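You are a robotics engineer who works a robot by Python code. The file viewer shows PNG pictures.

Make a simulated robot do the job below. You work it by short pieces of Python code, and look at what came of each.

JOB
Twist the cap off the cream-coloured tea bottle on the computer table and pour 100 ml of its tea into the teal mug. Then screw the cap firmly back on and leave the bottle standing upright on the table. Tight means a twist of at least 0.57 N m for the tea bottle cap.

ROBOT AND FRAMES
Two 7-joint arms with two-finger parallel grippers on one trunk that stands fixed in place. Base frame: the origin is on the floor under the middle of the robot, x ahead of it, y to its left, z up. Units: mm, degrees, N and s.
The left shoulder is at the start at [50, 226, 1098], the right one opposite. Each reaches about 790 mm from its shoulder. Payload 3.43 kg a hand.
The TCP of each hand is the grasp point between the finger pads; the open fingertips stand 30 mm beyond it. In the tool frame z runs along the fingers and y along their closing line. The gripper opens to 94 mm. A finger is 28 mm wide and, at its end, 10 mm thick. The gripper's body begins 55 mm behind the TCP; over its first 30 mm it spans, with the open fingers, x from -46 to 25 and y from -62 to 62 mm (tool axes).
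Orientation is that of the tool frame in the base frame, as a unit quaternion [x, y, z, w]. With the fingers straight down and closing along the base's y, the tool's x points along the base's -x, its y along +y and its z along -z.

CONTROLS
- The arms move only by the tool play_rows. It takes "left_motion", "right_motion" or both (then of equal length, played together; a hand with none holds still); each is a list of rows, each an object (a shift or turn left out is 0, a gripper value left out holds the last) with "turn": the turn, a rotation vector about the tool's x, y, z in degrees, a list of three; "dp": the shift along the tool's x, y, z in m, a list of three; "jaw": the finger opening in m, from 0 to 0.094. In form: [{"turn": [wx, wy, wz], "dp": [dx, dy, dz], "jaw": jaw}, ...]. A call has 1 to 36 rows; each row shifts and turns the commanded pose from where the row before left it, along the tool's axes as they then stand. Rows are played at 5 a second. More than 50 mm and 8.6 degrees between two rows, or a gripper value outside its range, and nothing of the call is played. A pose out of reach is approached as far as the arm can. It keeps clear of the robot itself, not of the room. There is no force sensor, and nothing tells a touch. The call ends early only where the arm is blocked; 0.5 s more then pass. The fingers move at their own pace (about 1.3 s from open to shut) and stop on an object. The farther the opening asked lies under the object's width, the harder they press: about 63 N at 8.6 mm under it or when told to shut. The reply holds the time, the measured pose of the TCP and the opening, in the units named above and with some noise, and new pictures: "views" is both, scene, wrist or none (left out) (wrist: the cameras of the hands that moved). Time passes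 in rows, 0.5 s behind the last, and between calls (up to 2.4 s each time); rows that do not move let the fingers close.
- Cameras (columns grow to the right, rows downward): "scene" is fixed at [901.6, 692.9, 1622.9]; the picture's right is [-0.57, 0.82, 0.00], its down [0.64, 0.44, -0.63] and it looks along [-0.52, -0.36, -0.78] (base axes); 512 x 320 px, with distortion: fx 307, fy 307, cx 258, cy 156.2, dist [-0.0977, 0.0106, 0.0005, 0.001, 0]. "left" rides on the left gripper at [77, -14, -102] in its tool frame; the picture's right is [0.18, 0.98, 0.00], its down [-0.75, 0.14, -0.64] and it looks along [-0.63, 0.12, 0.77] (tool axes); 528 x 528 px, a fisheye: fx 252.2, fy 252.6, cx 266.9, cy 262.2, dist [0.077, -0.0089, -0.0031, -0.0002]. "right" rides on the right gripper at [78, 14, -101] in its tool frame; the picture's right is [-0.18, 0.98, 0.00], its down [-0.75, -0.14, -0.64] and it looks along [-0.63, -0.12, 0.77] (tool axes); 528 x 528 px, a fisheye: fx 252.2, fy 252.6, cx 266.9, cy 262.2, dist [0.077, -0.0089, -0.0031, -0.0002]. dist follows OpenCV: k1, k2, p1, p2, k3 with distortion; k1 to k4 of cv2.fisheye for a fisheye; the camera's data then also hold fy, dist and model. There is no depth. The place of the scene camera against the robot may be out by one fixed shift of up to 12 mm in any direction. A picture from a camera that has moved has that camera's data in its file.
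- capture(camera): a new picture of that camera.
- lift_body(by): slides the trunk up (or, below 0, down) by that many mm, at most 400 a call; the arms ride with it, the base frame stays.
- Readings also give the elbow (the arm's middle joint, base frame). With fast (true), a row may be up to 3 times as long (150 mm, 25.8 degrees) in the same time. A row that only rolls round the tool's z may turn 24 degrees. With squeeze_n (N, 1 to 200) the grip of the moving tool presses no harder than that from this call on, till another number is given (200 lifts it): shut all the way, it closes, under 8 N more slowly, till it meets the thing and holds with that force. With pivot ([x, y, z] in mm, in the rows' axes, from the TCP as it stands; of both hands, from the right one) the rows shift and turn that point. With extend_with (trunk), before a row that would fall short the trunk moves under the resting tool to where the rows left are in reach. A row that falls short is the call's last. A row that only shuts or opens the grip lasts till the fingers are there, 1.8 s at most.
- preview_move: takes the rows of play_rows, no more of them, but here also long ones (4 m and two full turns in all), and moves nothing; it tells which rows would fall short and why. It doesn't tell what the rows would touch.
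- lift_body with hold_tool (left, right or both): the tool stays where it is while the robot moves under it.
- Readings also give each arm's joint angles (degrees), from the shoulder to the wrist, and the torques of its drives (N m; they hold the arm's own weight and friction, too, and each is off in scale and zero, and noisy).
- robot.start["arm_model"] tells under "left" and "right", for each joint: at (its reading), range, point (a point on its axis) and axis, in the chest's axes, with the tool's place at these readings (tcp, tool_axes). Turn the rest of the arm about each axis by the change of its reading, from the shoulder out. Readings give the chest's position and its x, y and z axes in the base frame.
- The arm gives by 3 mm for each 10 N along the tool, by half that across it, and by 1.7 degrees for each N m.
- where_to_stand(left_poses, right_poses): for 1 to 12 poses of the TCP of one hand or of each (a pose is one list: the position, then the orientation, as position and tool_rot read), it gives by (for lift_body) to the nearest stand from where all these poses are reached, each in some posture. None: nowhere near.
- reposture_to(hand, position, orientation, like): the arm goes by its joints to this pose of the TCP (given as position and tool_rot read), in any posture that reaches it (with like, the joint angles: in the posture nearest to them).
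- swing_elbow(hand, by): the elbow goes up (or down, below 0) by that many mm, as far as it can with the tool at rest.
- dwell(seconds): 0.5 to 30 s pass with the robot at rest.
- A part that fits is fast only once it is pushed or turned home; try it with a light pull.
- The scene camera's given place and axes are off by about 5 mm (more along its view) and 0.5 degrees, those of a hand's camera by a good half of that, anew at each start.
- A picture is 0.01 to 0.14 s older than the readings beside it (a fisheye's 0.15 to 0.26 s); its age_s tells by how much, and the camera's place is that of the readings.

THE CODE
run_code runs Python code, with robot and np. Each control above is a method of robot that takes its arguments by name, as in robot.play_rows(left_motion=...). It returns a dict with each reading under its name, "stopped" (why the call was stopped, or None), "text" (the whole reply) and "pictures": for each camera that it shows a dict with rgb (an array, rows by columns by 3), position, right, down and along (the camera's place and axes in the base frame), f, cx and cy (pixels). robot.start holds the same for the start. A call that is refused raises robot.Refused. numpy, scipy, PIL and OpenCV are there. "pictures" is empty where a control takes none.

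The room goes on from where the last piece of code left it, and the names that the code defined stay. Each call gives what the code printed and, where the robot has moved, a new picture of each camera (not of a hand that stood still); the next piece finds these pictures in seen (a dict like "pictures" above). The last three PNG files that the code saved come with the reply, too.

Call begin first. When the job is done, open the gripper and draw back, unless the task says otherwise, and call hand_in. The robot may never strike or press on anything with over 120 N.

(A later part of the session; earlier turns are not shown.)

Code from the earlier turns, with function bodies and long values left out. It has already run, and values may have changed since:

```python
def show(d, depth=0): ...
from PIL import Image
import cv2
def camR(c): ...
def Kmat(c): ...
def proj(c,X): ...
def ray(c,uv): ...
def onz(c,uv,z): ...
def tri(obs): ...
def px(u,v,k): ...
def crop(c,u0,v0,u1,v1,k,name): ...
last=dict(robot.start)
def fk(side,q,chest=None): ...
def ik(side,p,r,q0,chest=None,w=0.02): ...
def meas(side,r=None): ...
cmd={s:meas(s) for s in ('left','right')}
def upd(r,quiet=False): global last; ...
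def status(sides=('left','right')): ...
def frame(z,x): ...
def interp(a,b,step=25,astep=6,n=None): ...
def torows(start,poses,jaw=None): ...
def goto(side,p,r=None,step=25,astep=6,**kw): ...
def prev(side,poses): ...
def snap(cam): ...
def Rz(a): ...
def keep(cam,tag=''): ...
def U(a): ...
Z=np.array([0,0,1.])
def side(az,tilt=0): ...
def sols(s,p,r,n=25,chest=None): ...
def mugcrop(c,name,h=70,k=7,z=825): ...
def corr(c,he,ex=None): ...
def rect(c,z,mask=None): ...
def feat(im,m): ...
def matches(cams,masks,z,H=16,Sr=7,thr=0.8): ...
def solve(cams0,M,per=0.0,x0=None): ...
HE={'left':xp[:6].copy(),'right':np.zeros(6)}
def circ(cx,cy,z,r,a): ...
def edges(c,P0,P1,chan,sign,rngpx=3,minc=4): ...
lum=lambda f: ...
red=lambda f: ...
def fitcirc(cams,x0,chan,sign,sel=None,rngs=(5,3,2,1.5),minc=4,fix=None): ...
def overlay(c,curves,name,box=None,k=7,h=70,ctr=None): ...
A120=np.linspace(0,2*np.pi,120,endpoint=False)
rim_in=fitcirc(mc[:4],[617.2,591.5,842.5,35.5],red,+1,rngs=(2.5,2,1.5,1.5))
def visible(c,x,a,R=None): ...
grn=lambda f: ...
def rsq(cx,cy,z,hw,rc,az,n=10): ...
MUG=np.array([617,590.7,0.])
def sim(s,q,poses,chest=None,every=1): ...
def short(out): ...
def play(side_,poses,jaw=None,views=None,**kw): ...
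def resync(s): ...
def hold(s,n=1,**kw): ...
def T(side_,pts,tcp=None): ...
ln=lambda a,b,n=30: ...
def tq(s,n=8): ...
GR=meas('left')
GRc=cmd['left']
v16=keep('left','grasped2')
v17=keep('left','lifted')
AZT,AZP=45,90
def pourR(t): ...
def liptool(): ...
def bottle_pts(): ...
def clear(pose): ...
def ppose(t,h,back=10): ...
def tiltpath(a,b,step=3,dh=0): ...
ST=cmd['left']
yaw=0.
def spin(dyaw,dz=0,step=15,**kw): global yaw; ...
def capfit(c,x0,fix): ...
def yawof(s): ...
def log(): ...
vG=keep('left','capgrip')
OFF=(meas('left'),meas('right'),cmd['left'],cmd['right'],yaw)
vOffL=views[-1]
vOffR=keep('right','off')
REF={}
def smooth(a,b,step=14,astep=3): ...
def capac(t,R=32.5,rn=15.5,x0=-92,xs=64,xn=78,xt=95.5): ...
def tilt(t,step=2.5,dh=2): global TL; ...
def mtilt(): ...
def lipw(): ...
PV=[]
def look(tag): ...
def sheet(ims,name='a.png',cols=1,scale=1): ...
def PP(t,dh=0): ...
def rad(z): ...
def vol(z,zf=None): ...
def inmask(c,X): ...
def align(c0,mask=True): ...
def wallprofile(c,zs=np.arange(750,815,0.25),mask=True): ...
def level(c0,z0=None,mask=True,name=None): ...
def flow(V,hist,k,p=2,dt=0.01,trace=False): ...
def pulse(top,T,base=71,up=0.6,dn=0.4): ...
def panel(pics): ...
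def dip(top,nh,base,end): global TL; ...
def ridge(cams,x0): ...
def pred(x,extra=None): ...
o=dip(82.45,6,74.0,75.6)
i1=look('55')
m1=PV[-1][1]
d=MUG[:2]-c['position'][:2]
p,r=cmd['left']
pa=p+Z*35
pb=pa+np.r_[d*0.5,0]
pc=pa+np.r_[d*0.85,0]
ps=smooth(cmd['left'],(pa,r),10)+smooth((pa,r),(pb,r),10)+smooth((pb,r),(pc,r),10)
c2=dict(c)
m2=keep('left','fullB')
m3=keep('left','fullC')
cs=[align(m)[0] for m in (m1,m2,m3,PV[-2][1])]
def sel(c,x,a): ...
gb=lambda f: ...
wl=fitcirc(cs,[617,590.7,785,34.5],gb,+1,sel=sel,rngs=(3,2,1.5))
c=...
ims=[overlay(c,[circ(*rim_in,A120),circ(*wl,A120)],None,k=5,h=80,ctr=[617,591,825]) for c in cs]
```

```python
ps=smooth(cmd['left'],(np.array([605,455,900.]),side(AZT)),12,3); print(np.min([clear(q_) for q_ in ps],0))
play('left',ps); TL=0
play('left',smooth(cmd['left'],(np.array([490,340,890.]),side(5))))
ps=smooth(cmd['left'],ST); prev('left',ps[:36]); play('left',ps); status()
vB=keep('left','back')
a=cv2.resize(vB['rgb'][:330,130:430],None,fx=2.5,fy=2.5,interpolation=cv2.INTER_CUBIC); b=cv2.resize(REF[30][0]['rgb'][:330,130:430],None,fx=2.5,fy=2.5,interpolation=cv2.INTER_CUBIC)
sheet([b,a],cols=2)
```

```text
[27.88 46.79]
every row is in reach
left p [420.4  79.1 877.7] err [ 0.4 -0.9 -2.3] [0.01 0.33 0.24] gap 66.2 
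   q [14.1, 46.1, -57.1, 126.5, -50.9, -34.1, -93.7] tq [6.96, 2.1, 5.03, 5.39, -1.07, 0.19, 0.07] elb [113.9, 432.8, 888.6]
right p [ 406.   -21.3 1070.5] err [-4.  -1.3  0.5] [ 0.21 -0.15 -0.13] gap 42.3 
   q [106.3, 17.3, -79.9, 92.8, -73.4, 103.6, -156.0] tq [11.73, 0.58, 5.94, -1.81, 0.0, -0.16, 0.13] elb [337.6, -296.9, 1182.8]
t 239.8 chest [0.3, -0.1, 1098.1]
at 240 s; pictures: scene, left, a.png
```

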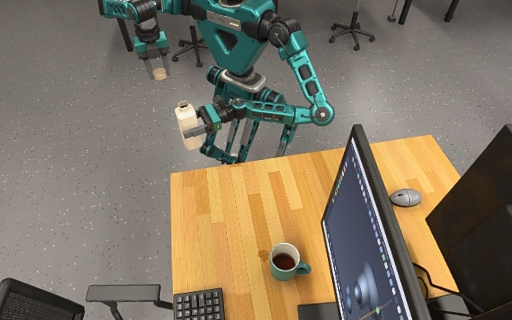

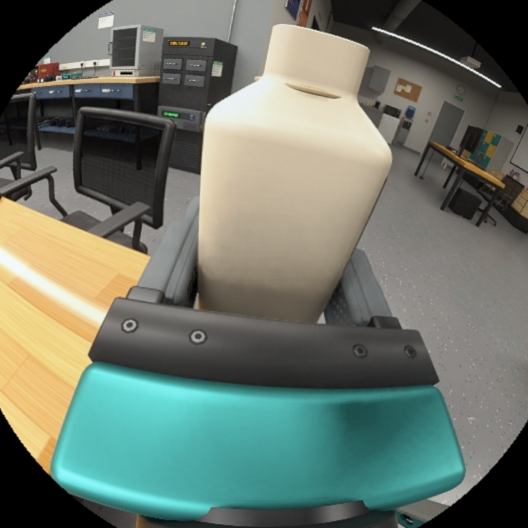

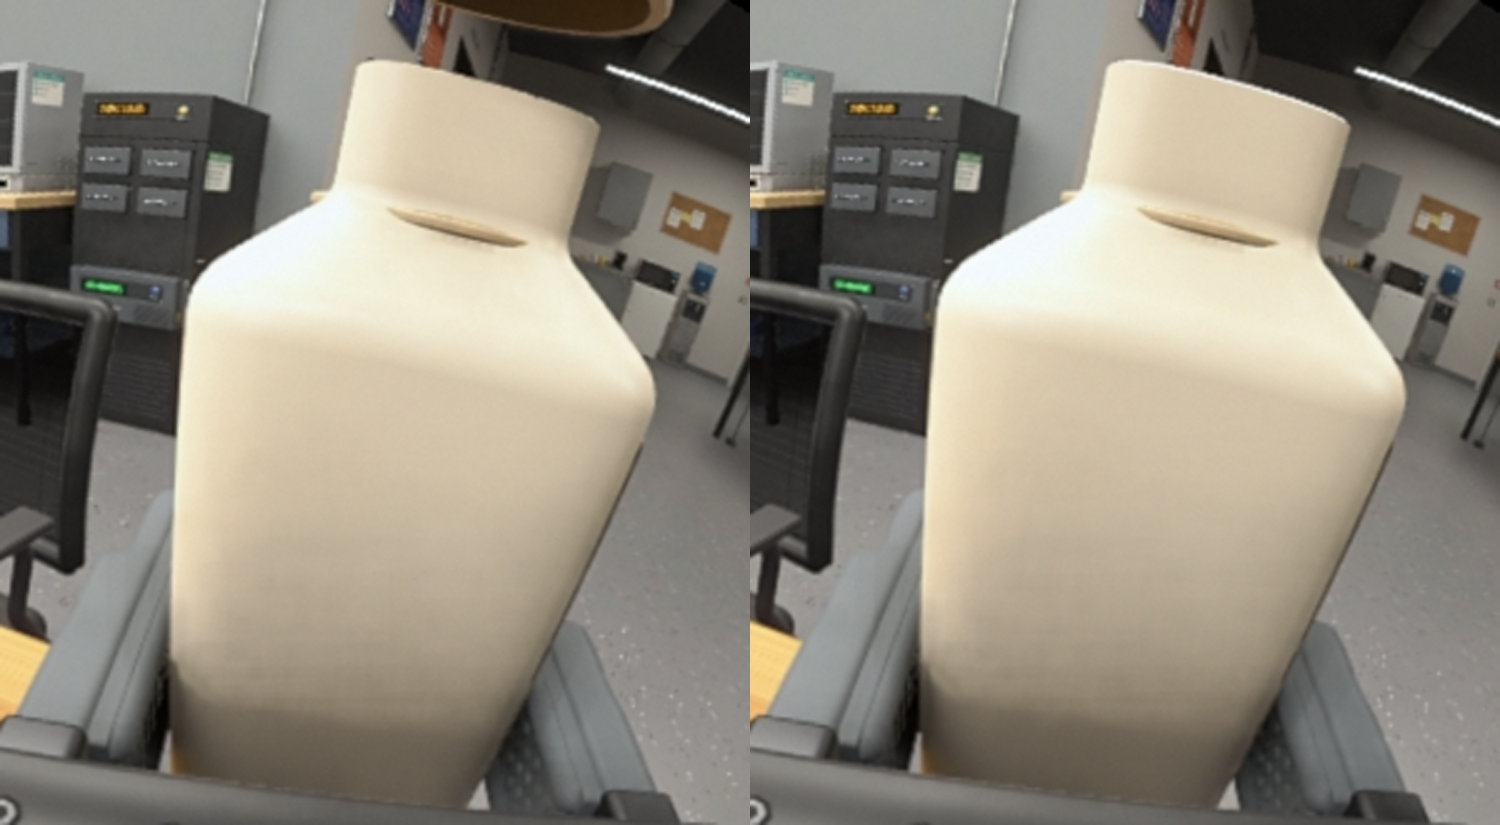

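```python
p30,r30=REF[30][2]
goto('right',p30+Z*25,r30,step=15)
goto('right',p30,r30,step=8)
goto('right',REF[14][2][0]+Z*4,r30,step=4); status()
a1=keep('left','ret'); b1=keep('right','ret')
print('then: left',REF[14][0]['tcp'][0],'right',REF[14][1]['tcp'][0])
def Lc(v): return cv2.resize(v['rgb'][0:140,200:440],None,fx=3.5,fy=3.5,interpolation=cv2.INTER_CUBIC)
def Rc(v): return cv2.resize(v['rgb'][110:250,150:390],None,fx=3.5,fy=3.5,interpolation=cv2.INTER_CUBIC)
sheet([Lc(REF[14][0]),Lc(a1),Rc(REF[14][1]),Rc(b1)],cols=2)
```

```text
left p [420.4  79.3 877.6] err [ 0.4 -0.7 -2.4] [-0.05  0.43  0.34] gap 66.2 
   q [14.2, 46.1, -57.1, 126.6, -50.7, -34.2, -93.8] tq [7.27, 2.45, 4.99, 5.63, -1.01, 0.13, 0.05] elb [116.3, 434.5, 884.3]
right p [ 422.5   77.  1013.2] err [-1.71 -2.73 -1.34] [ 0.21 -0.15 -0.13] gap 42.3 
   q [102.4, -0.2, -85.6, 77.6, -78.8, 96.6, -155.9] tq [11.52, 0.61, 6.14, -1.54, 0.05, -0.13, 0.12] elb [347.1, -207.8, 1163.8]
t 244.2 chest [0.4, -0.1, 1097.3]
then: left [422.9  79.5 877.7] right [ 423.9   79.3 1010.8]
at 245 s; pictures: scene, right, a.png
```

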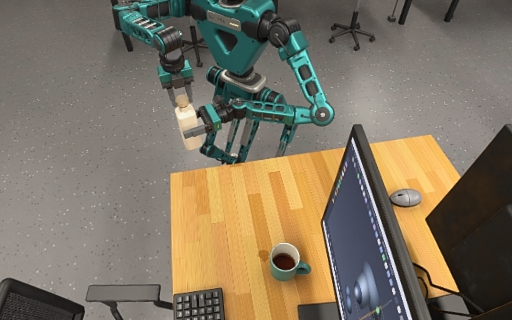

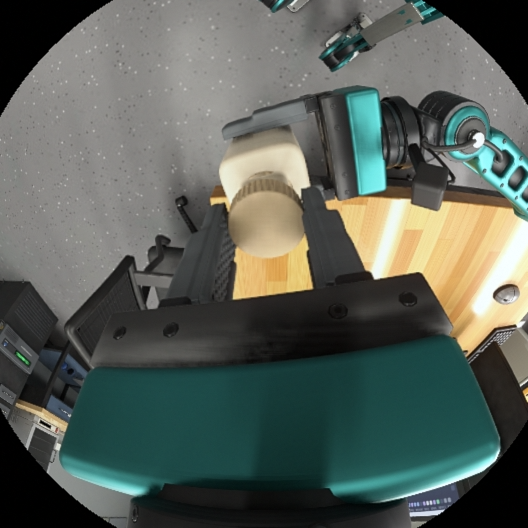

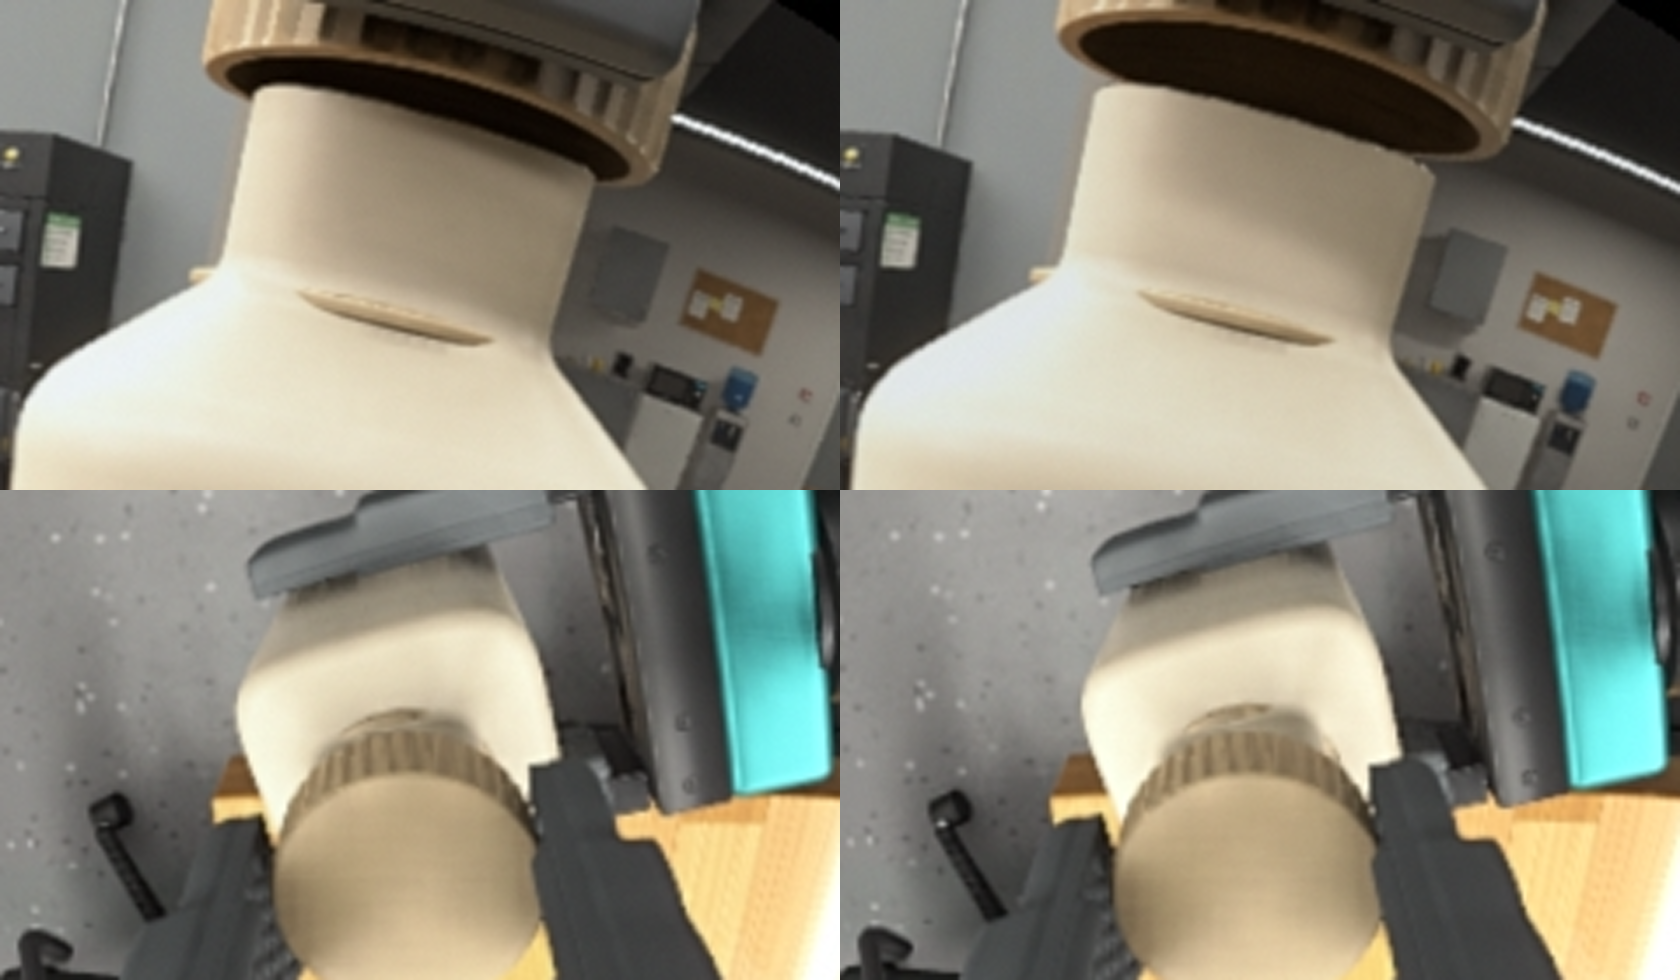

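```python
cref=corr(v16,HE['left'])
def capoff(l,r_):
    uv=np.array([px(*l,3.5),px(*r_,3.5)])+[200,0]; v=ray(cref,uv); az=np.arctan2(v[:,1],v[:,0]); D=22.0/np.sin(abs(az[0]-az[1])/2); m=az.mean()
    zc=np.mean(v[:,2]/np.hypot(v[:,0],v[:,1]))*D
    return np.r_[D*np.cos(m),D*np.sin(m),zc],np.degrees(m),D
for n,l,r_ in (('seated',(169,192),(606,290)),('pull6',(171,140),(620,240)),('ref14',(205,62),(660,172)),('now',(217,18),(668,142))): print(n,capoff(l,r_))
# right camera: shoulder corners of the bottle, on the plane of the shoulder
def sh(v,pts,dz):
    c=v; p,r=v['tcp']; d=dict(c); d['position']=r.apply([78,14,-101]); return onz(d,np.array(pts),dz)
def shape_shift(ref,cur,zref,zcur):
    outs=[]
    for v,z in ((ref,zref),(cur,zcur)):
        d=dict(v); d['position']=v['tcp'][1].apply([78,14,-101])+v['tcp'][1].apply([-3,0,0])
        gx,gy=np.meshgrid(np.arange(-60,60,0.25),np.arange(-60,60,0.25))
        uv=proj(d,np.c_[gx.ravel(),gy.ravel(),np.full(gx.size,z)]).astype(np.float32).reshape(*gx.shape,2)
        outs.append(cv2.remap(v['rgb'],uv[...,0],uv[...,1],cv2.INTER_CUBIC))
    return outs
o=shape_shift(vOffR,b1,942-997.0,942-1014.0)
g=[x[...,1] for x in o]; Image.fromarray(np.hstack([o[0],o[1],np.dstack([g[0],g[1],g[1]])])).save('a.png')
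```

```text
seated (array([ 90.19, -44.22,   7.62]), np.float64(-26.117282473752297), np.float64(100.44280215696249))
pull6 (array([ 89.23, -43.3 ,  12.72]), np.float64(-25.887132975473456), np.float64(99.18321200349604))
ref14 (array([ 88.45, -44.93,  20.77]), np.float64(-26.92857564201445), np.float64(99.20645059478899))
now (array([ 89.11, -45.39,  24.88]), np.float64(-26.994199841007244), np.float64(100.00950173928946))
at 245 s; pictures: a.png
```

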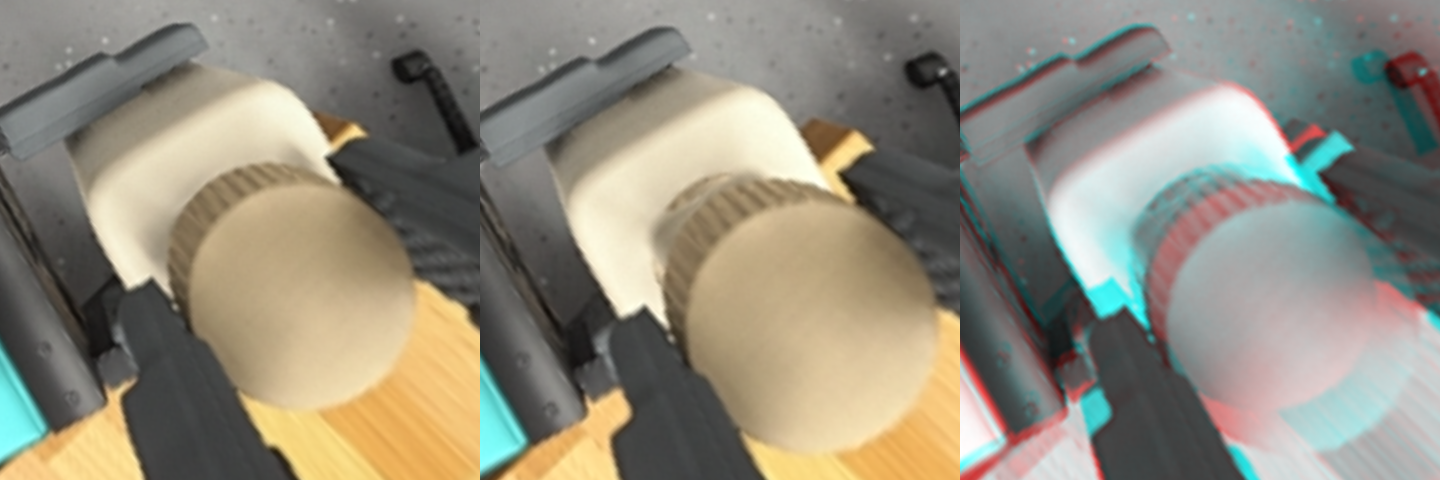

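```python
goto('right',cmd['right'][0]+[0.3,1.4,-2],step=1); log(); a2=keep('left','r2')
goto('right',cmd['right'][0]+[0,0,-5],step=1.5); log(); a3=keep('left','r3')
sheet([Lc(a2),Lc(a3),Lc(REF[14][0]),Lc(REF[6][0])],cols=2)
```

```text
cmd yaw 55 meas 54.9 q7 -156.0 tq7 0.22 gap 42.3 R [ 422.3   79.6 1011.2] L [420.4  79.3 877.7] Lyaw -29.7 Ltq [5.55, -0.98, 0.12, 0.03]
cmd yaw 55 meas 54.9 q7 -156.0 tq7 0.15 gap 42.3 R [ 423.7   78.8 1006. ] L [420.4  79.3 877.6] Lyaw -29.7 Ltq [5.63, -0.99, 0.1, 0.04]
at 248 s; pictures: scene, right, a.png
```

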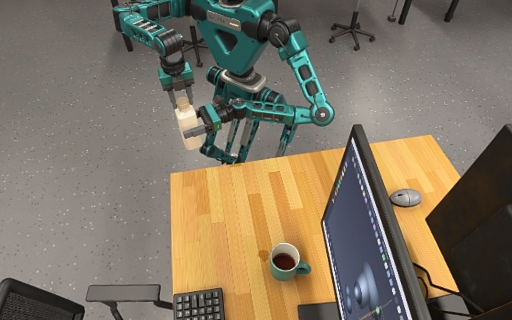

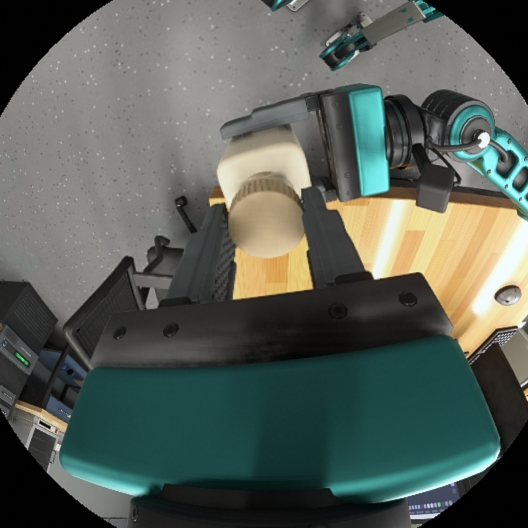

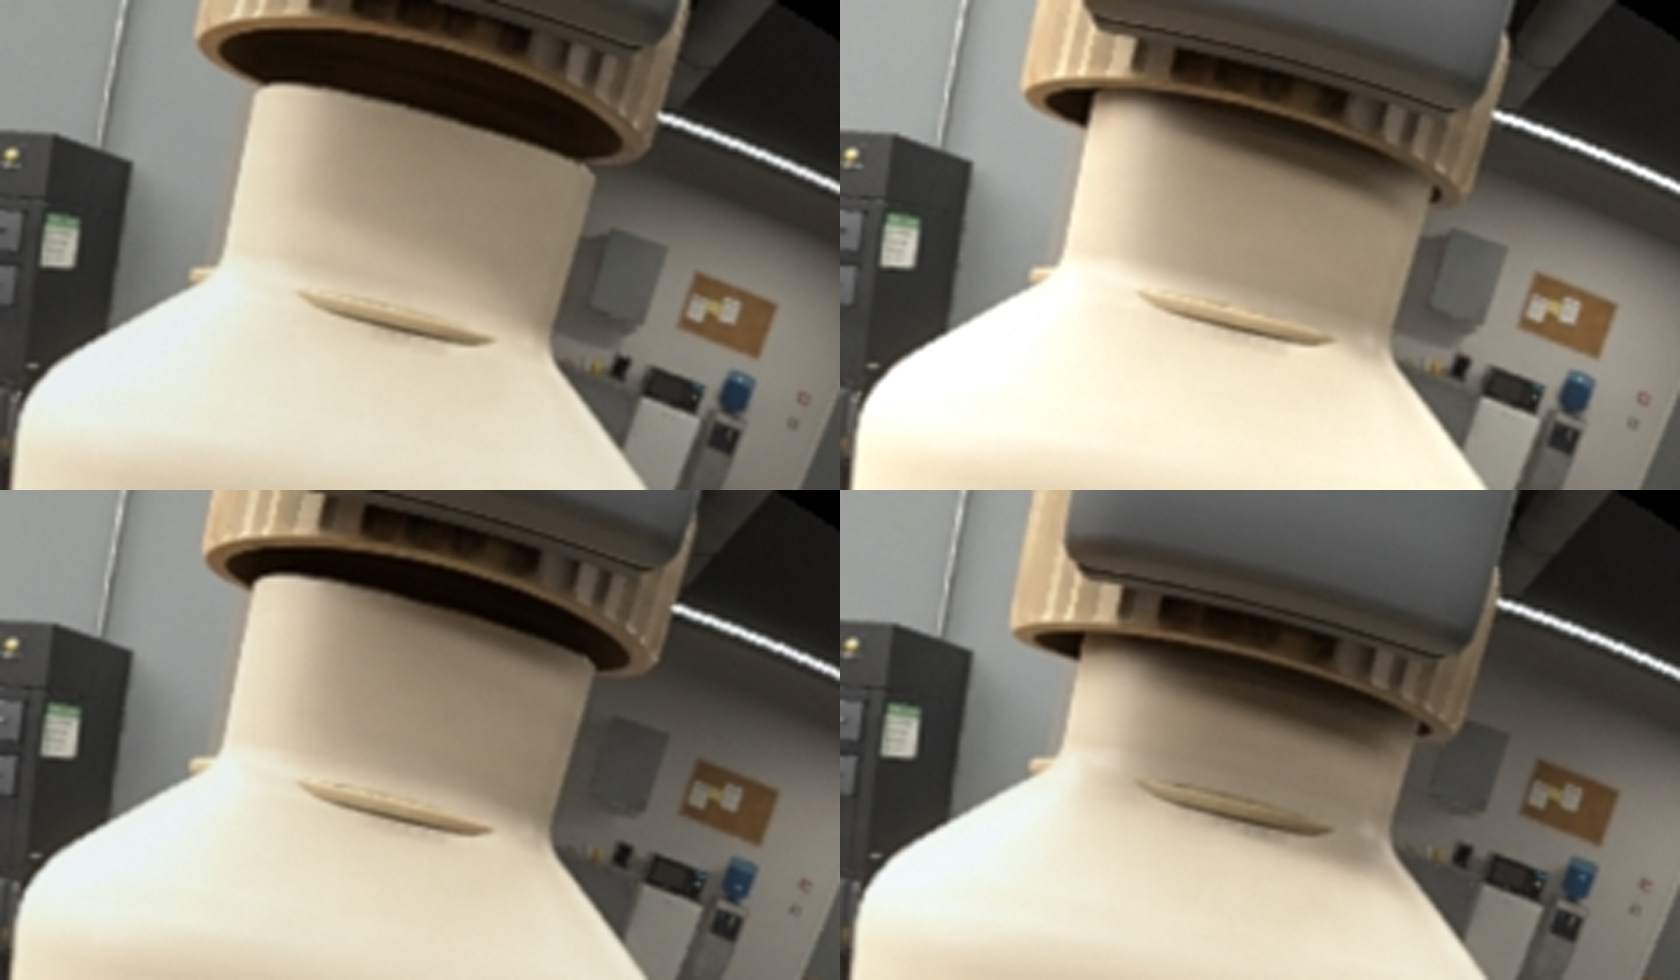

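```python
print(cmd['right'][0],OFF[3][0])
goto('right',cmd['right'][0]+[-0.3,0,-6],step=1.5); log(); a2=keep('left','r4')
goto('right',cmd['right'][0]+[0,0,-4],step=1); log(); a3=keep('left','r5')
goto('right',cmd['right'][0]+[0,0,-2],step=1); log(); a4=keep('left','r6')
sheet([Lc(a2),Lc(a3),Lc(a4),Lc(vOffL)],cols=2); print(cmd['right'][0]); status()
```

```text
[ 424.51   81.13 1007.54] [424.21  79.73 996.54]
cmd yaw 55 meas 54.9 q7 -155.7 tq7 0.16 gap 42.3 R [ 422.8   79.8 1000.7] L [420.4  79.3 877.6] Lyaw -29.8 Ltq [5.63, -0.99, 0.11, 0.04]
cmd yaw 55 meas 54.9 q7 -155.7 tq7 0.13 gap 42.3 R [422.6  80.3 997. ] L [420.6  79.4 877.9] Lyaw -29.7 Ltq [5.62, -1.1, 0.36, 0.07]
cmd yaw 55 meas 54.9 q7 -155.6 tq7 0.28 gap 42.3 R [421.6  79.  995.4] L [420.8  80.4 877.6] Lyaw -29.6 Ltq [6.44, -1.11, 0.02, 0.12]
[424.21  81.13 995.54]
left p [420.8  80.4 877.8] err [ 0.8  0.4 -2.2] [0.02 0.08 0.34] gap 66.2 
   q [14.1, 46.1, -57.1, 126.5, -51.0, -34.1, -93.8] tq [8.42, 2.21, 5.85, 6.55, -1.27, 0.1, 0.15] elb [116.3, 434.5, 884.3]
right p [421.6  79.  995.5] err [-2.61 -2.13 -0.04] [ 0.15 -0.05 -0.08] gap 42.3 
   q [100.7, -0.1, -86.7, 78.4, -80.1, 95.1, -155.6] tq [11.7, 0.99, 5.4, -1.59, -0.01, -0.07, 0.12] elb [348.2, -204.5, 1157.0]
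t 252.7 chest [0.3, -0.1, 1097.3]
at 253 s; pictures: scene, right, left, a.png
```

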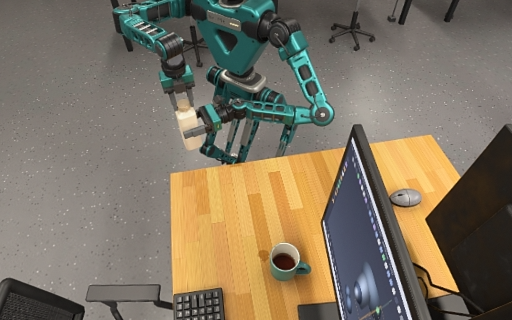

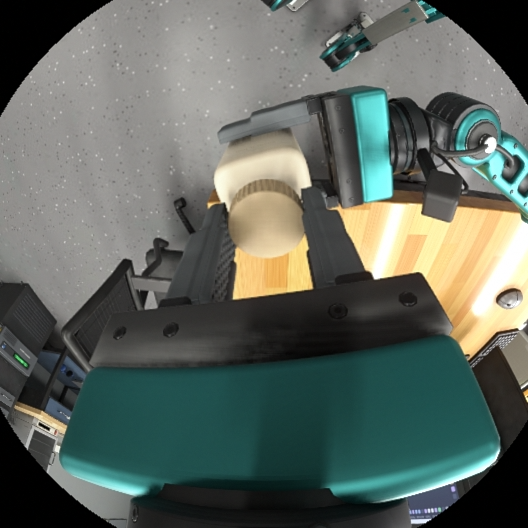

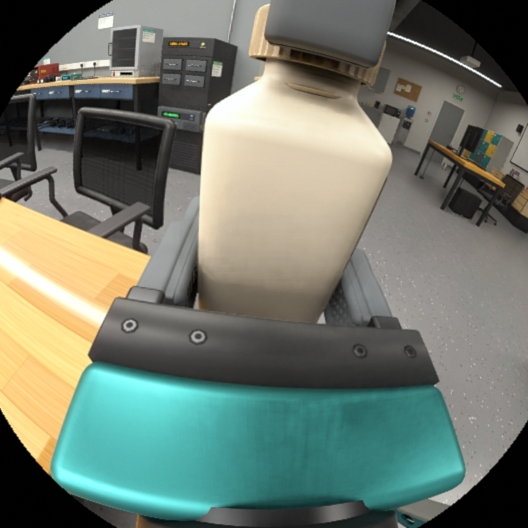

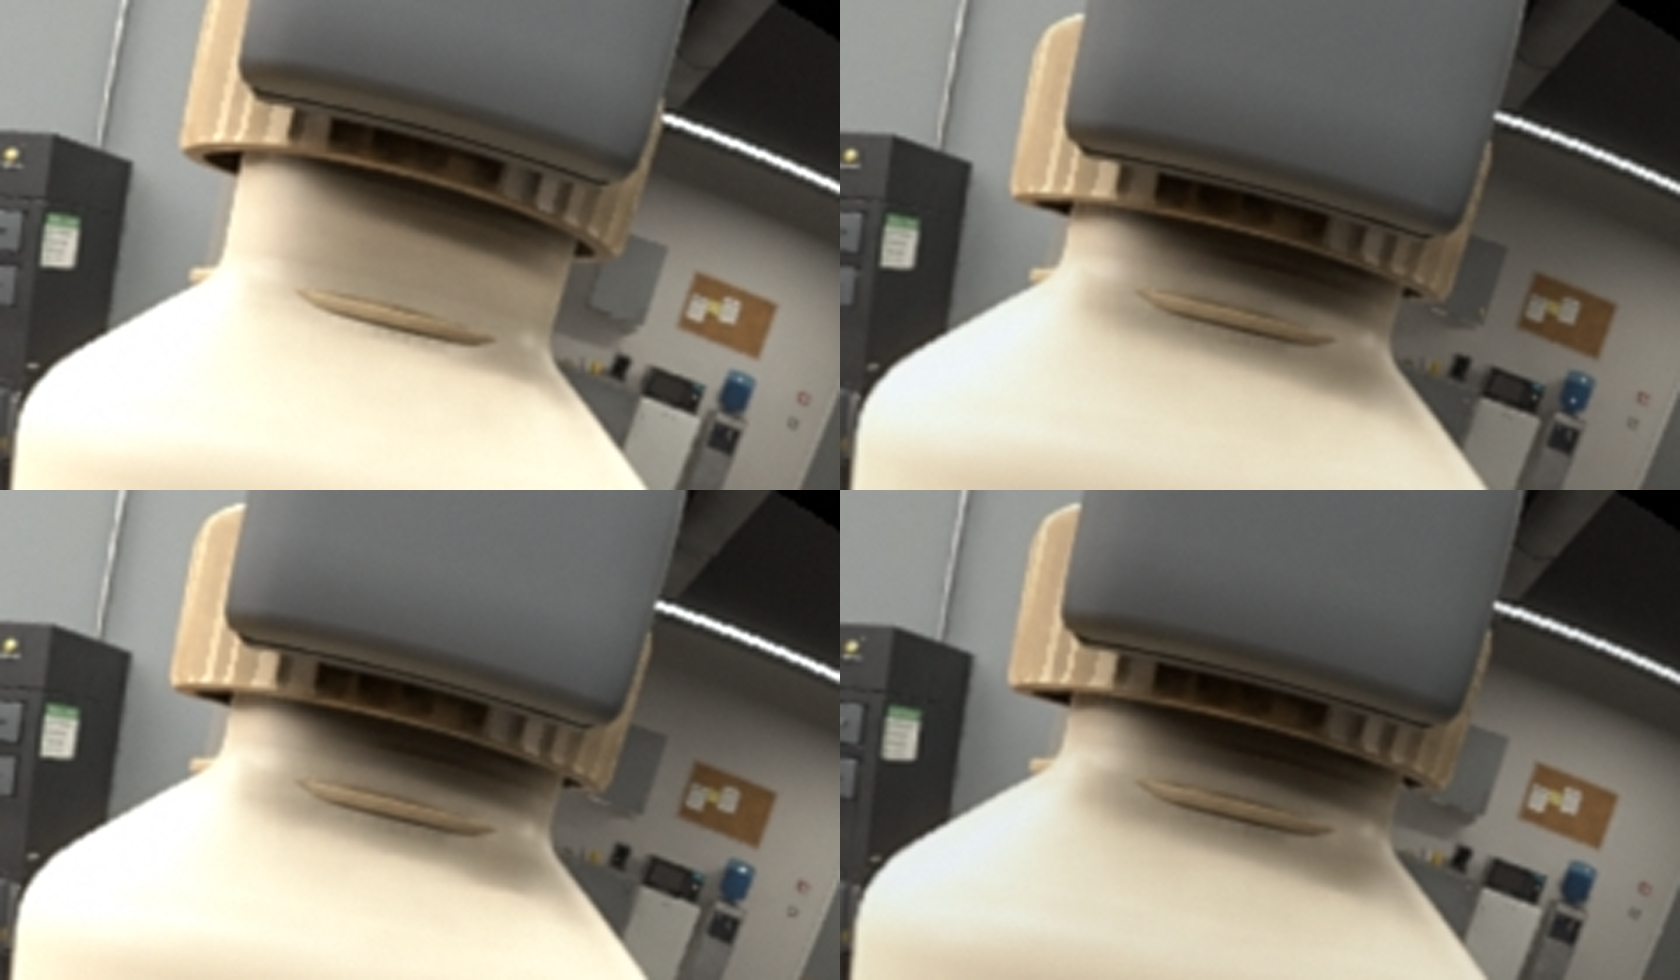

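```python
goto('right',cmd['right'][0]+[-0.8,-0.6,0],step=1)
ims=[]
for i in range(9):
    spin(-25,dz=-25*3.8/360,step=9); log()
    if i in (2,4,8): ims.append(Lc(keep('left','on%d'%yaw)))
    if last['right_joint torques'][6]>0.45: break
sheet(ims+[Lc(vG)],cols=2)
```

```text
cmd yaw 30 meas 30.0 q7 -130.8 tq7 0.18 gap 42.3 R [421.8  78.1 994.4] L [421.1  80.4 877.4] Lyaw -29.7 Ltq [7.22, -1.28, -0.11, 0.1]
cmd yaw 5 meas 4.9 q7 -105.8 tq7 0.2 gap 42.3 R [421.8  79.  995.4] L [420.6  80.2 877.9] Lyaw -29.8 Ltq [6.74, -1.26, -0.2, 0.15]
cmd yaw -20 meas -19.9 q7 -81.2 tq7 0.12 gap 42.3 R [421.6  80.4 994.3] L [420.9  80.6 877.7] Lyaw -29.7 Ltq [7.11, -1.36, -0.07, 0.09]
cmd yaw -45 meas -45.0 q7 -56.3 tq7 0.21 gap 42.3 R [421.5  80.3 994.2] L [420.8  80.5 877.8] Lyaw -29.6 Ltq [6.86, -1.31, 0.02, 0.12]
cmd yaw -70 meas -69.8 q7 -31.9 tq7 0.19 gap 42.3 R [421.5  80.5 994. ] L [421.   80.8 877.9] Lyaw -29.7 Ltq [6.72, -1.1, 0.25, 0.06]
cmd yaw -95 meas -94.9 q7 -7.6 tq7 0.26 gap 42.3 R [421.2  78.2 992.8] L [420.9  80.4 877.5] Lyaw -29.7 Ltq [7.32, -1.28, -0.04, 0.25]
cmd yaw -120 meas -119.6 q7 16.6 tq7 0.18 gap 42.1 R [421.3  78.5 993.2] L [420.1  79.8 877. ] Lyaw -29.8 Ltq [6.69, -1.26, 0.16, 0.2]
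cmd yaw -145 meas -145.0 q7 41.3 tq7 0.19 gap 42.1 R [420.6  80.1 993.1] L [419.9  79.7 877. ] Lyaw -29.7 Ltq [6.92, -1.19, 0.03, -0.03]
cmd yaw -170 meas -169.9 q7 65.4 tq7 0.2 gap 42.1 R [421.1  79.7 993.6] L [420.2  79.8 876.7] Lyaw -29.7 Ltq [7.1, -1.51, 0.23, -0.06]
at 264 s; pictures: scene, right, left, a.png
```

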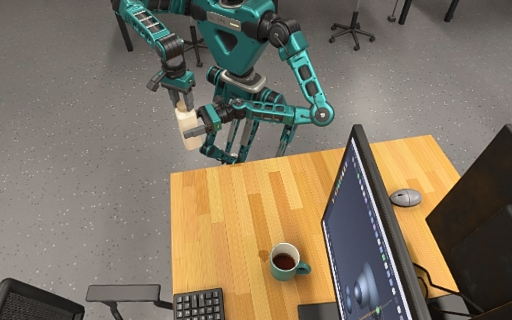

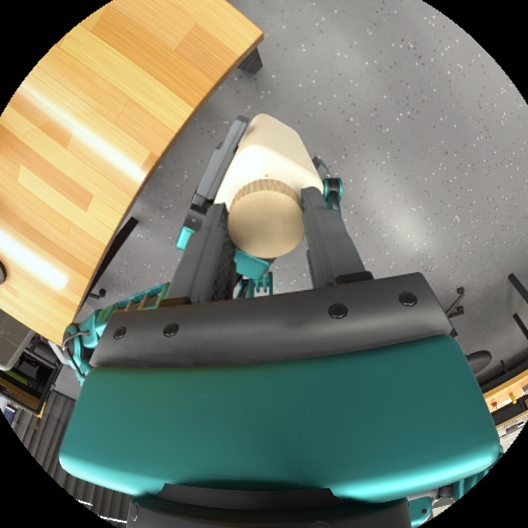

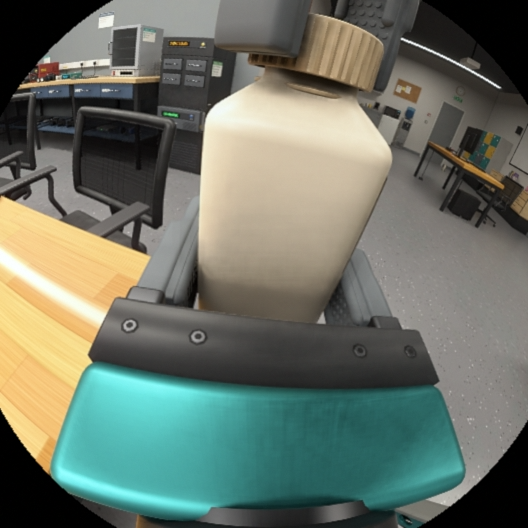

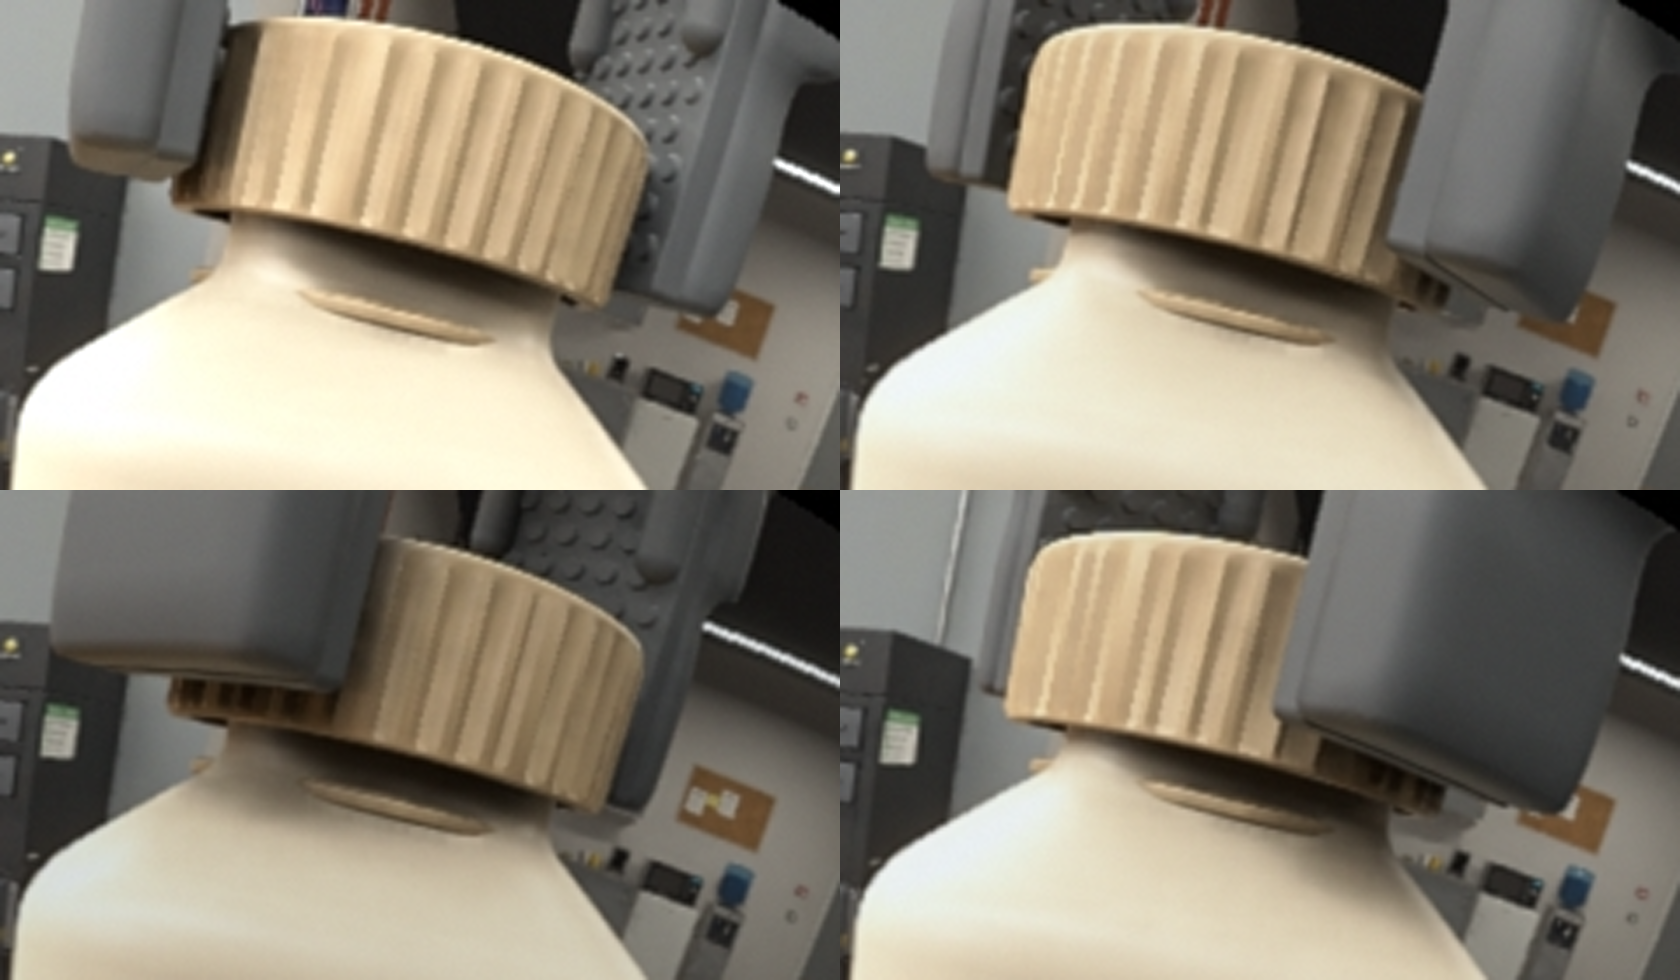

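```python
for i in range(30):
    t7=last['right_joint torques'][6]
    if t7>1.08 or last['right_joint angles'][6]>163: break
    d=6 if t7<0.4 else 3
    spin(-d,dz=-d*3.0/360,step=3); log()
a5=keep('left','tight'); log()
sheet([Lc(a5),Lc(vG)],cols=2)
```

```text
cmd yaw -176 meas -176.1 q7 71.1 tq7 0.25 gap 42.1 R [421.3  79.5 993.6] L [420.1  79.9 876.7] Lyaw -29.9 Ltq [7.04, -1.37, 0.2, -0.09]
cmd yaw -182 meas -181.9 q7 77.2 tq7 0.2 gap 42.1 R [420.9  79.3 993.3] L [420.   79.8 876.5] Lyaw -29.8 Ltq [7.1, -1.31, -0.06, 0.01]
cmd yaw -188 meas -187.8 q7 82.5 tq7 0.23 gap 42.1 R [421.6  78.8 992. ] L [420.   79.5 876.8] Lyaw -29.7 Ltq [6.32, -1.36, -0.13, 0.11]
cmd yaw -194 meas -193.4 q7 87.8 tq7 0.42 gap 42.1 R [421.9  78.9 991.9] L [420.   79.7 876.7] Lyaw -30.1 Ltq [6.76, -1.41, -0.21, 0.08]
cmd yaw -197 meas -196.6 q7 90.8 tq7 0.6 gap 42.1 R [421.5  78.7 991.7] L [419.7  79.6 876.6] Lyaw -30.3 Ltq [6.72, -1.26, -0.4, 0.03]
cmd yaw -200 meas -199.1 q7 93.1 tq7 0.67 gap 42.1 R [421.4  77.4 992.5] L [419.7  79.3 876.8] Lyaw -30.6 Ltq [6.08, -1.4, -0.57, 0.13]
cmd yaw -203 meas -202.0 q7 96.2 tq7 0.82 gap 42.1 R [421.1  77.5 992.4] L [419.6  79.5 876.7] Lyaw -30.7 Ltq [6.12, -1.41, -0.7, 0.19]
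cmd yaw -206 meas -204.7 q7 98.7 tq7 0.86 gap 42.1 R [421.1  77.7 992.2] L [419.6  79.5 876.6] Lyaw -30.9 Ltq [6.41, -1.21, -0.95, 0.12]
cmd yaw -209 meas -207.1 q7 100.8 tq7 1.02 gap 42.1 R [421.3  80.5 991.6] L [421.   80.2 876.3] Lyaw -31.0 Ltq [6.55, -1.41, -0.68, 0.02]
cmd yaw -212 meas -210.0 q7 103.8 tq7 0.99 gap 42.1 R [420.9  80.4 991.7] L [421.   80.2 876.5] Lyaw -31.3 Ltq [6.3, -1.49, -0.74, 0.1]
cmd yaw -215 meas -212.8 q7 106.2 tq7 1.29 gap 42.1 R [420.9  80.6 992. ] L [420.8  80.2 876.8] Lyaw -31.4 Ltq [6.15, -1.45, -0.85, 0.03]
cmd yaw -215 meas -212.8 q7 106.3 tq7 1.24 gap 42.1 R [421.   80.5 991.8] L [420.9  80.2 876.6] Lyaw -31.4 Ltq [6.31, -1.48, -0.9, 0.03]
at 272 s; pictures: scene, right, left, a.png
```

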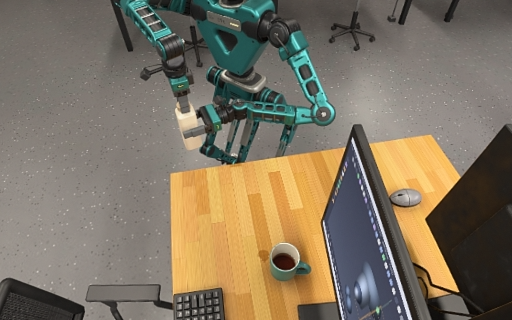

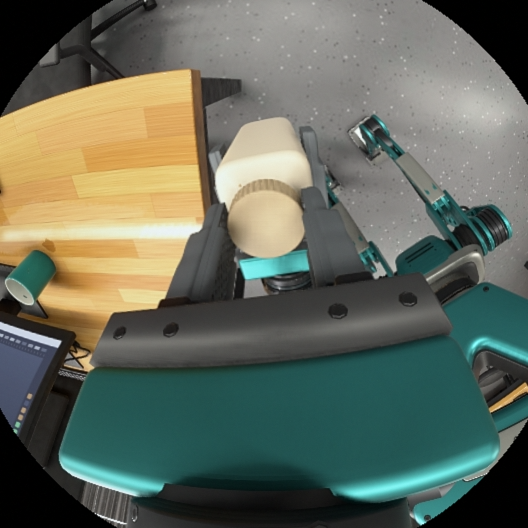

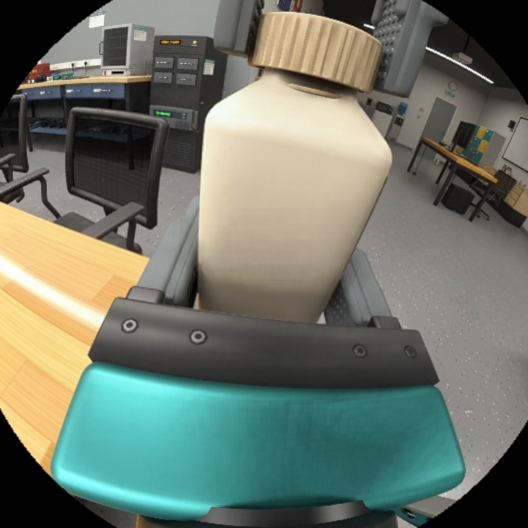

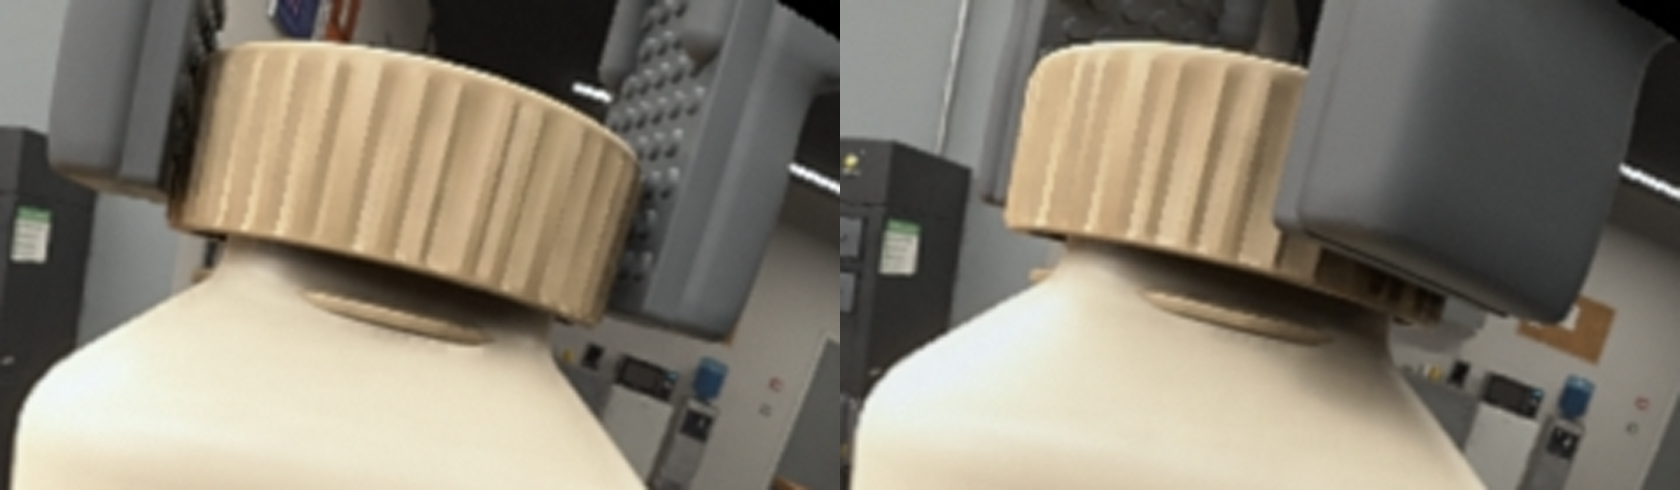

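```python
spin(2); log()
hold('right',1,jaw=70); log()
goto('right',cmd['right'][0]+Z*60,step=10); 
goto('right',[390,-100,1110],step=20,jaw=94); status()
a6=keep('left','capped'); sheet([Lc(a6),Lc(v17)],cols=2)
print(GR[0],GR[1].as_quat(),GRc[0])
```

```text
cmd yaw -213 meas -211.9 q7 105.4 tq7 0.75 gap 42.1 R [421.3  80.  991.7] L [420.9  80.  876.5] Lyaw -30.7 Ltq [6.17, -1.49, -0.57, 0.11]
cmd yaw -213 meas -212.8 q7 105.9 tq7 0.22 gap 70.4 R [422.   79.3 991.9] L [420.8  79.7 878. ] Lyaw -29.7 Ltq [5.52, -0.97, 0.2, 0.08]
left p [420.2  79.8 877.8] err [ 0.2 -0.2 -2.2] [-0.05  0.43  0.34] gap 66.2 
   q [14.6, 46.3, -57.7, 126.6, -50.9, -34.5, -93.4] tq [7.35, 2.08, 4.93, 5.6, -1.0, 0.07, 0.02] elb [116.6, 433.6, 882.5]
right p [ 388.7 -102.4 1108.1] err [-1.3 -2.4 -1.9] [-0.08  0.14  0.23] gap 94.0 
   q [132.1, 30.6, -104.4, 100.5, -53.5, 92.2, 98.8] tq [9.52, -1.11, 5.02, -4.09, -0.06, -0.03, 0.09] elb [254.8, -364.1, 1276.3]
t 277.2 chest [0.0, -0.1, 1097.5]
[433.3 270.3 846.1] [ 0.7  -0.11  0.7   0.11] [432.99 272.35 846.  ]
at 278 s; pictures: scene, right, left, a.png
```

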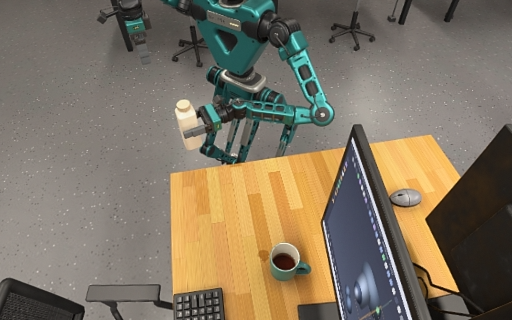

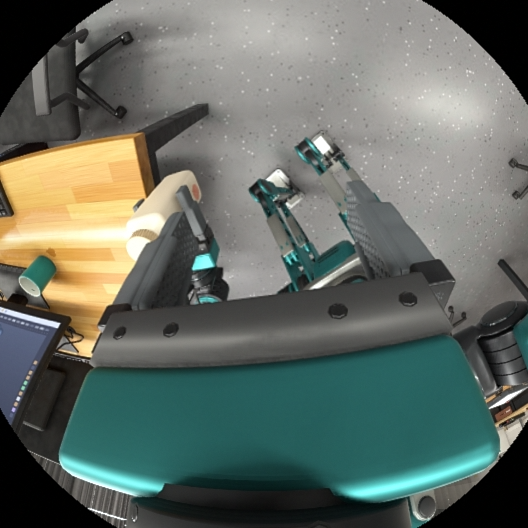

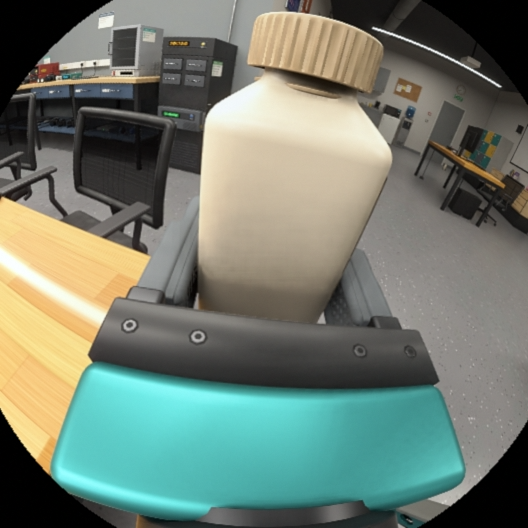

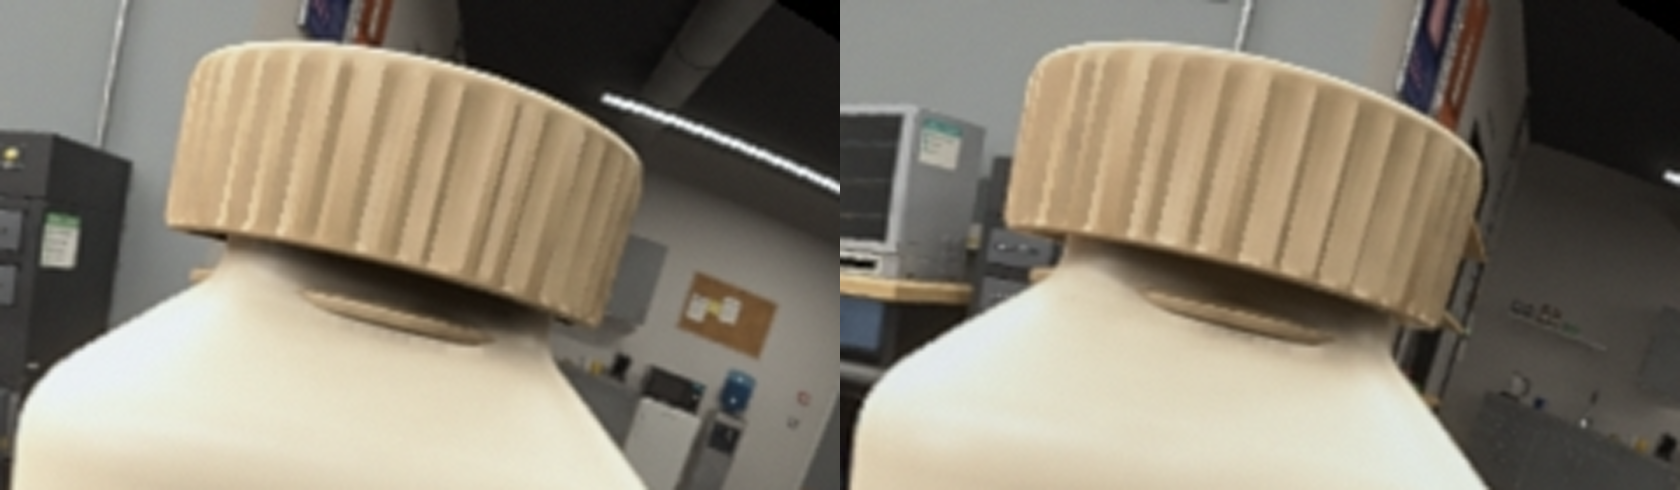

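```python
PL=np.array([438,278,846.]); RP=side(-18)
ps=smooth(cmd['left'],(PL+Z*32,RP)); prev('left',ps); play('left',ps); status(['left'])
goto('left',PL+Z*7,step=4); status(['left'])
for dz in (3.5,1.5,0,-1.5):
    goto('left',PL+Z*dz,step=1); print(dz,meas('left')[0],last['left_joint torques'])
crop(snap('scene'),200,115,280,195,12,'b.png')
```

```text
every row is in reach
left p [437.1 278.9 876.3] err [-0.9  0.9 -1.7] [-0.13  0.19  0.11] gap 66.2 
   q [-4.0, 74.7, -37.3, 122.6, -75.2, -35.4, -47.0] tq [6.19, 8.41, 6.17, 3.5, -0.73, -1.38, 0.02] elb [57.9, 515.9, 1002.9]
t 282.2 chest [-0.1, -0.1, 1097.3]
left p [438.  277.6 850.6] err [ 0.  -0.4 -2.4] [-0.13  0.19 -0.07] gap 66.2 
   q [-4.3, 70.8, -38.8, 118.6, -81.1, -34.9, -44.0] tq [6.46, 7.65, 6.05, 3.45, -0.73, -1.27, 0.0] elb [55.0, 509.2, 985.5]
t 284.0 chest [-0.1, -0.1, 1097.4]
3.5 [437.4 277.3 846.9] [6.03, 7.69, 6.1, 3.69, -0.76, -1.39, 0.08]
1.5 [437.  276.5 846. ] [5.96, 7.67, 6.01, 3.77, -0.77, -1.45, 0.02]
0 [437.5 277.7 845.2] [5.47, 7.69, 5.64, 3.12, -0.62, -1.22, 0.05]
-1.5 [436.6 278.1 845.3] [4.04, 7.29, 4.11, 1.49, -0.07, -0.43, 0.06]
at 287 s; pictures: scene, left, b.png
```

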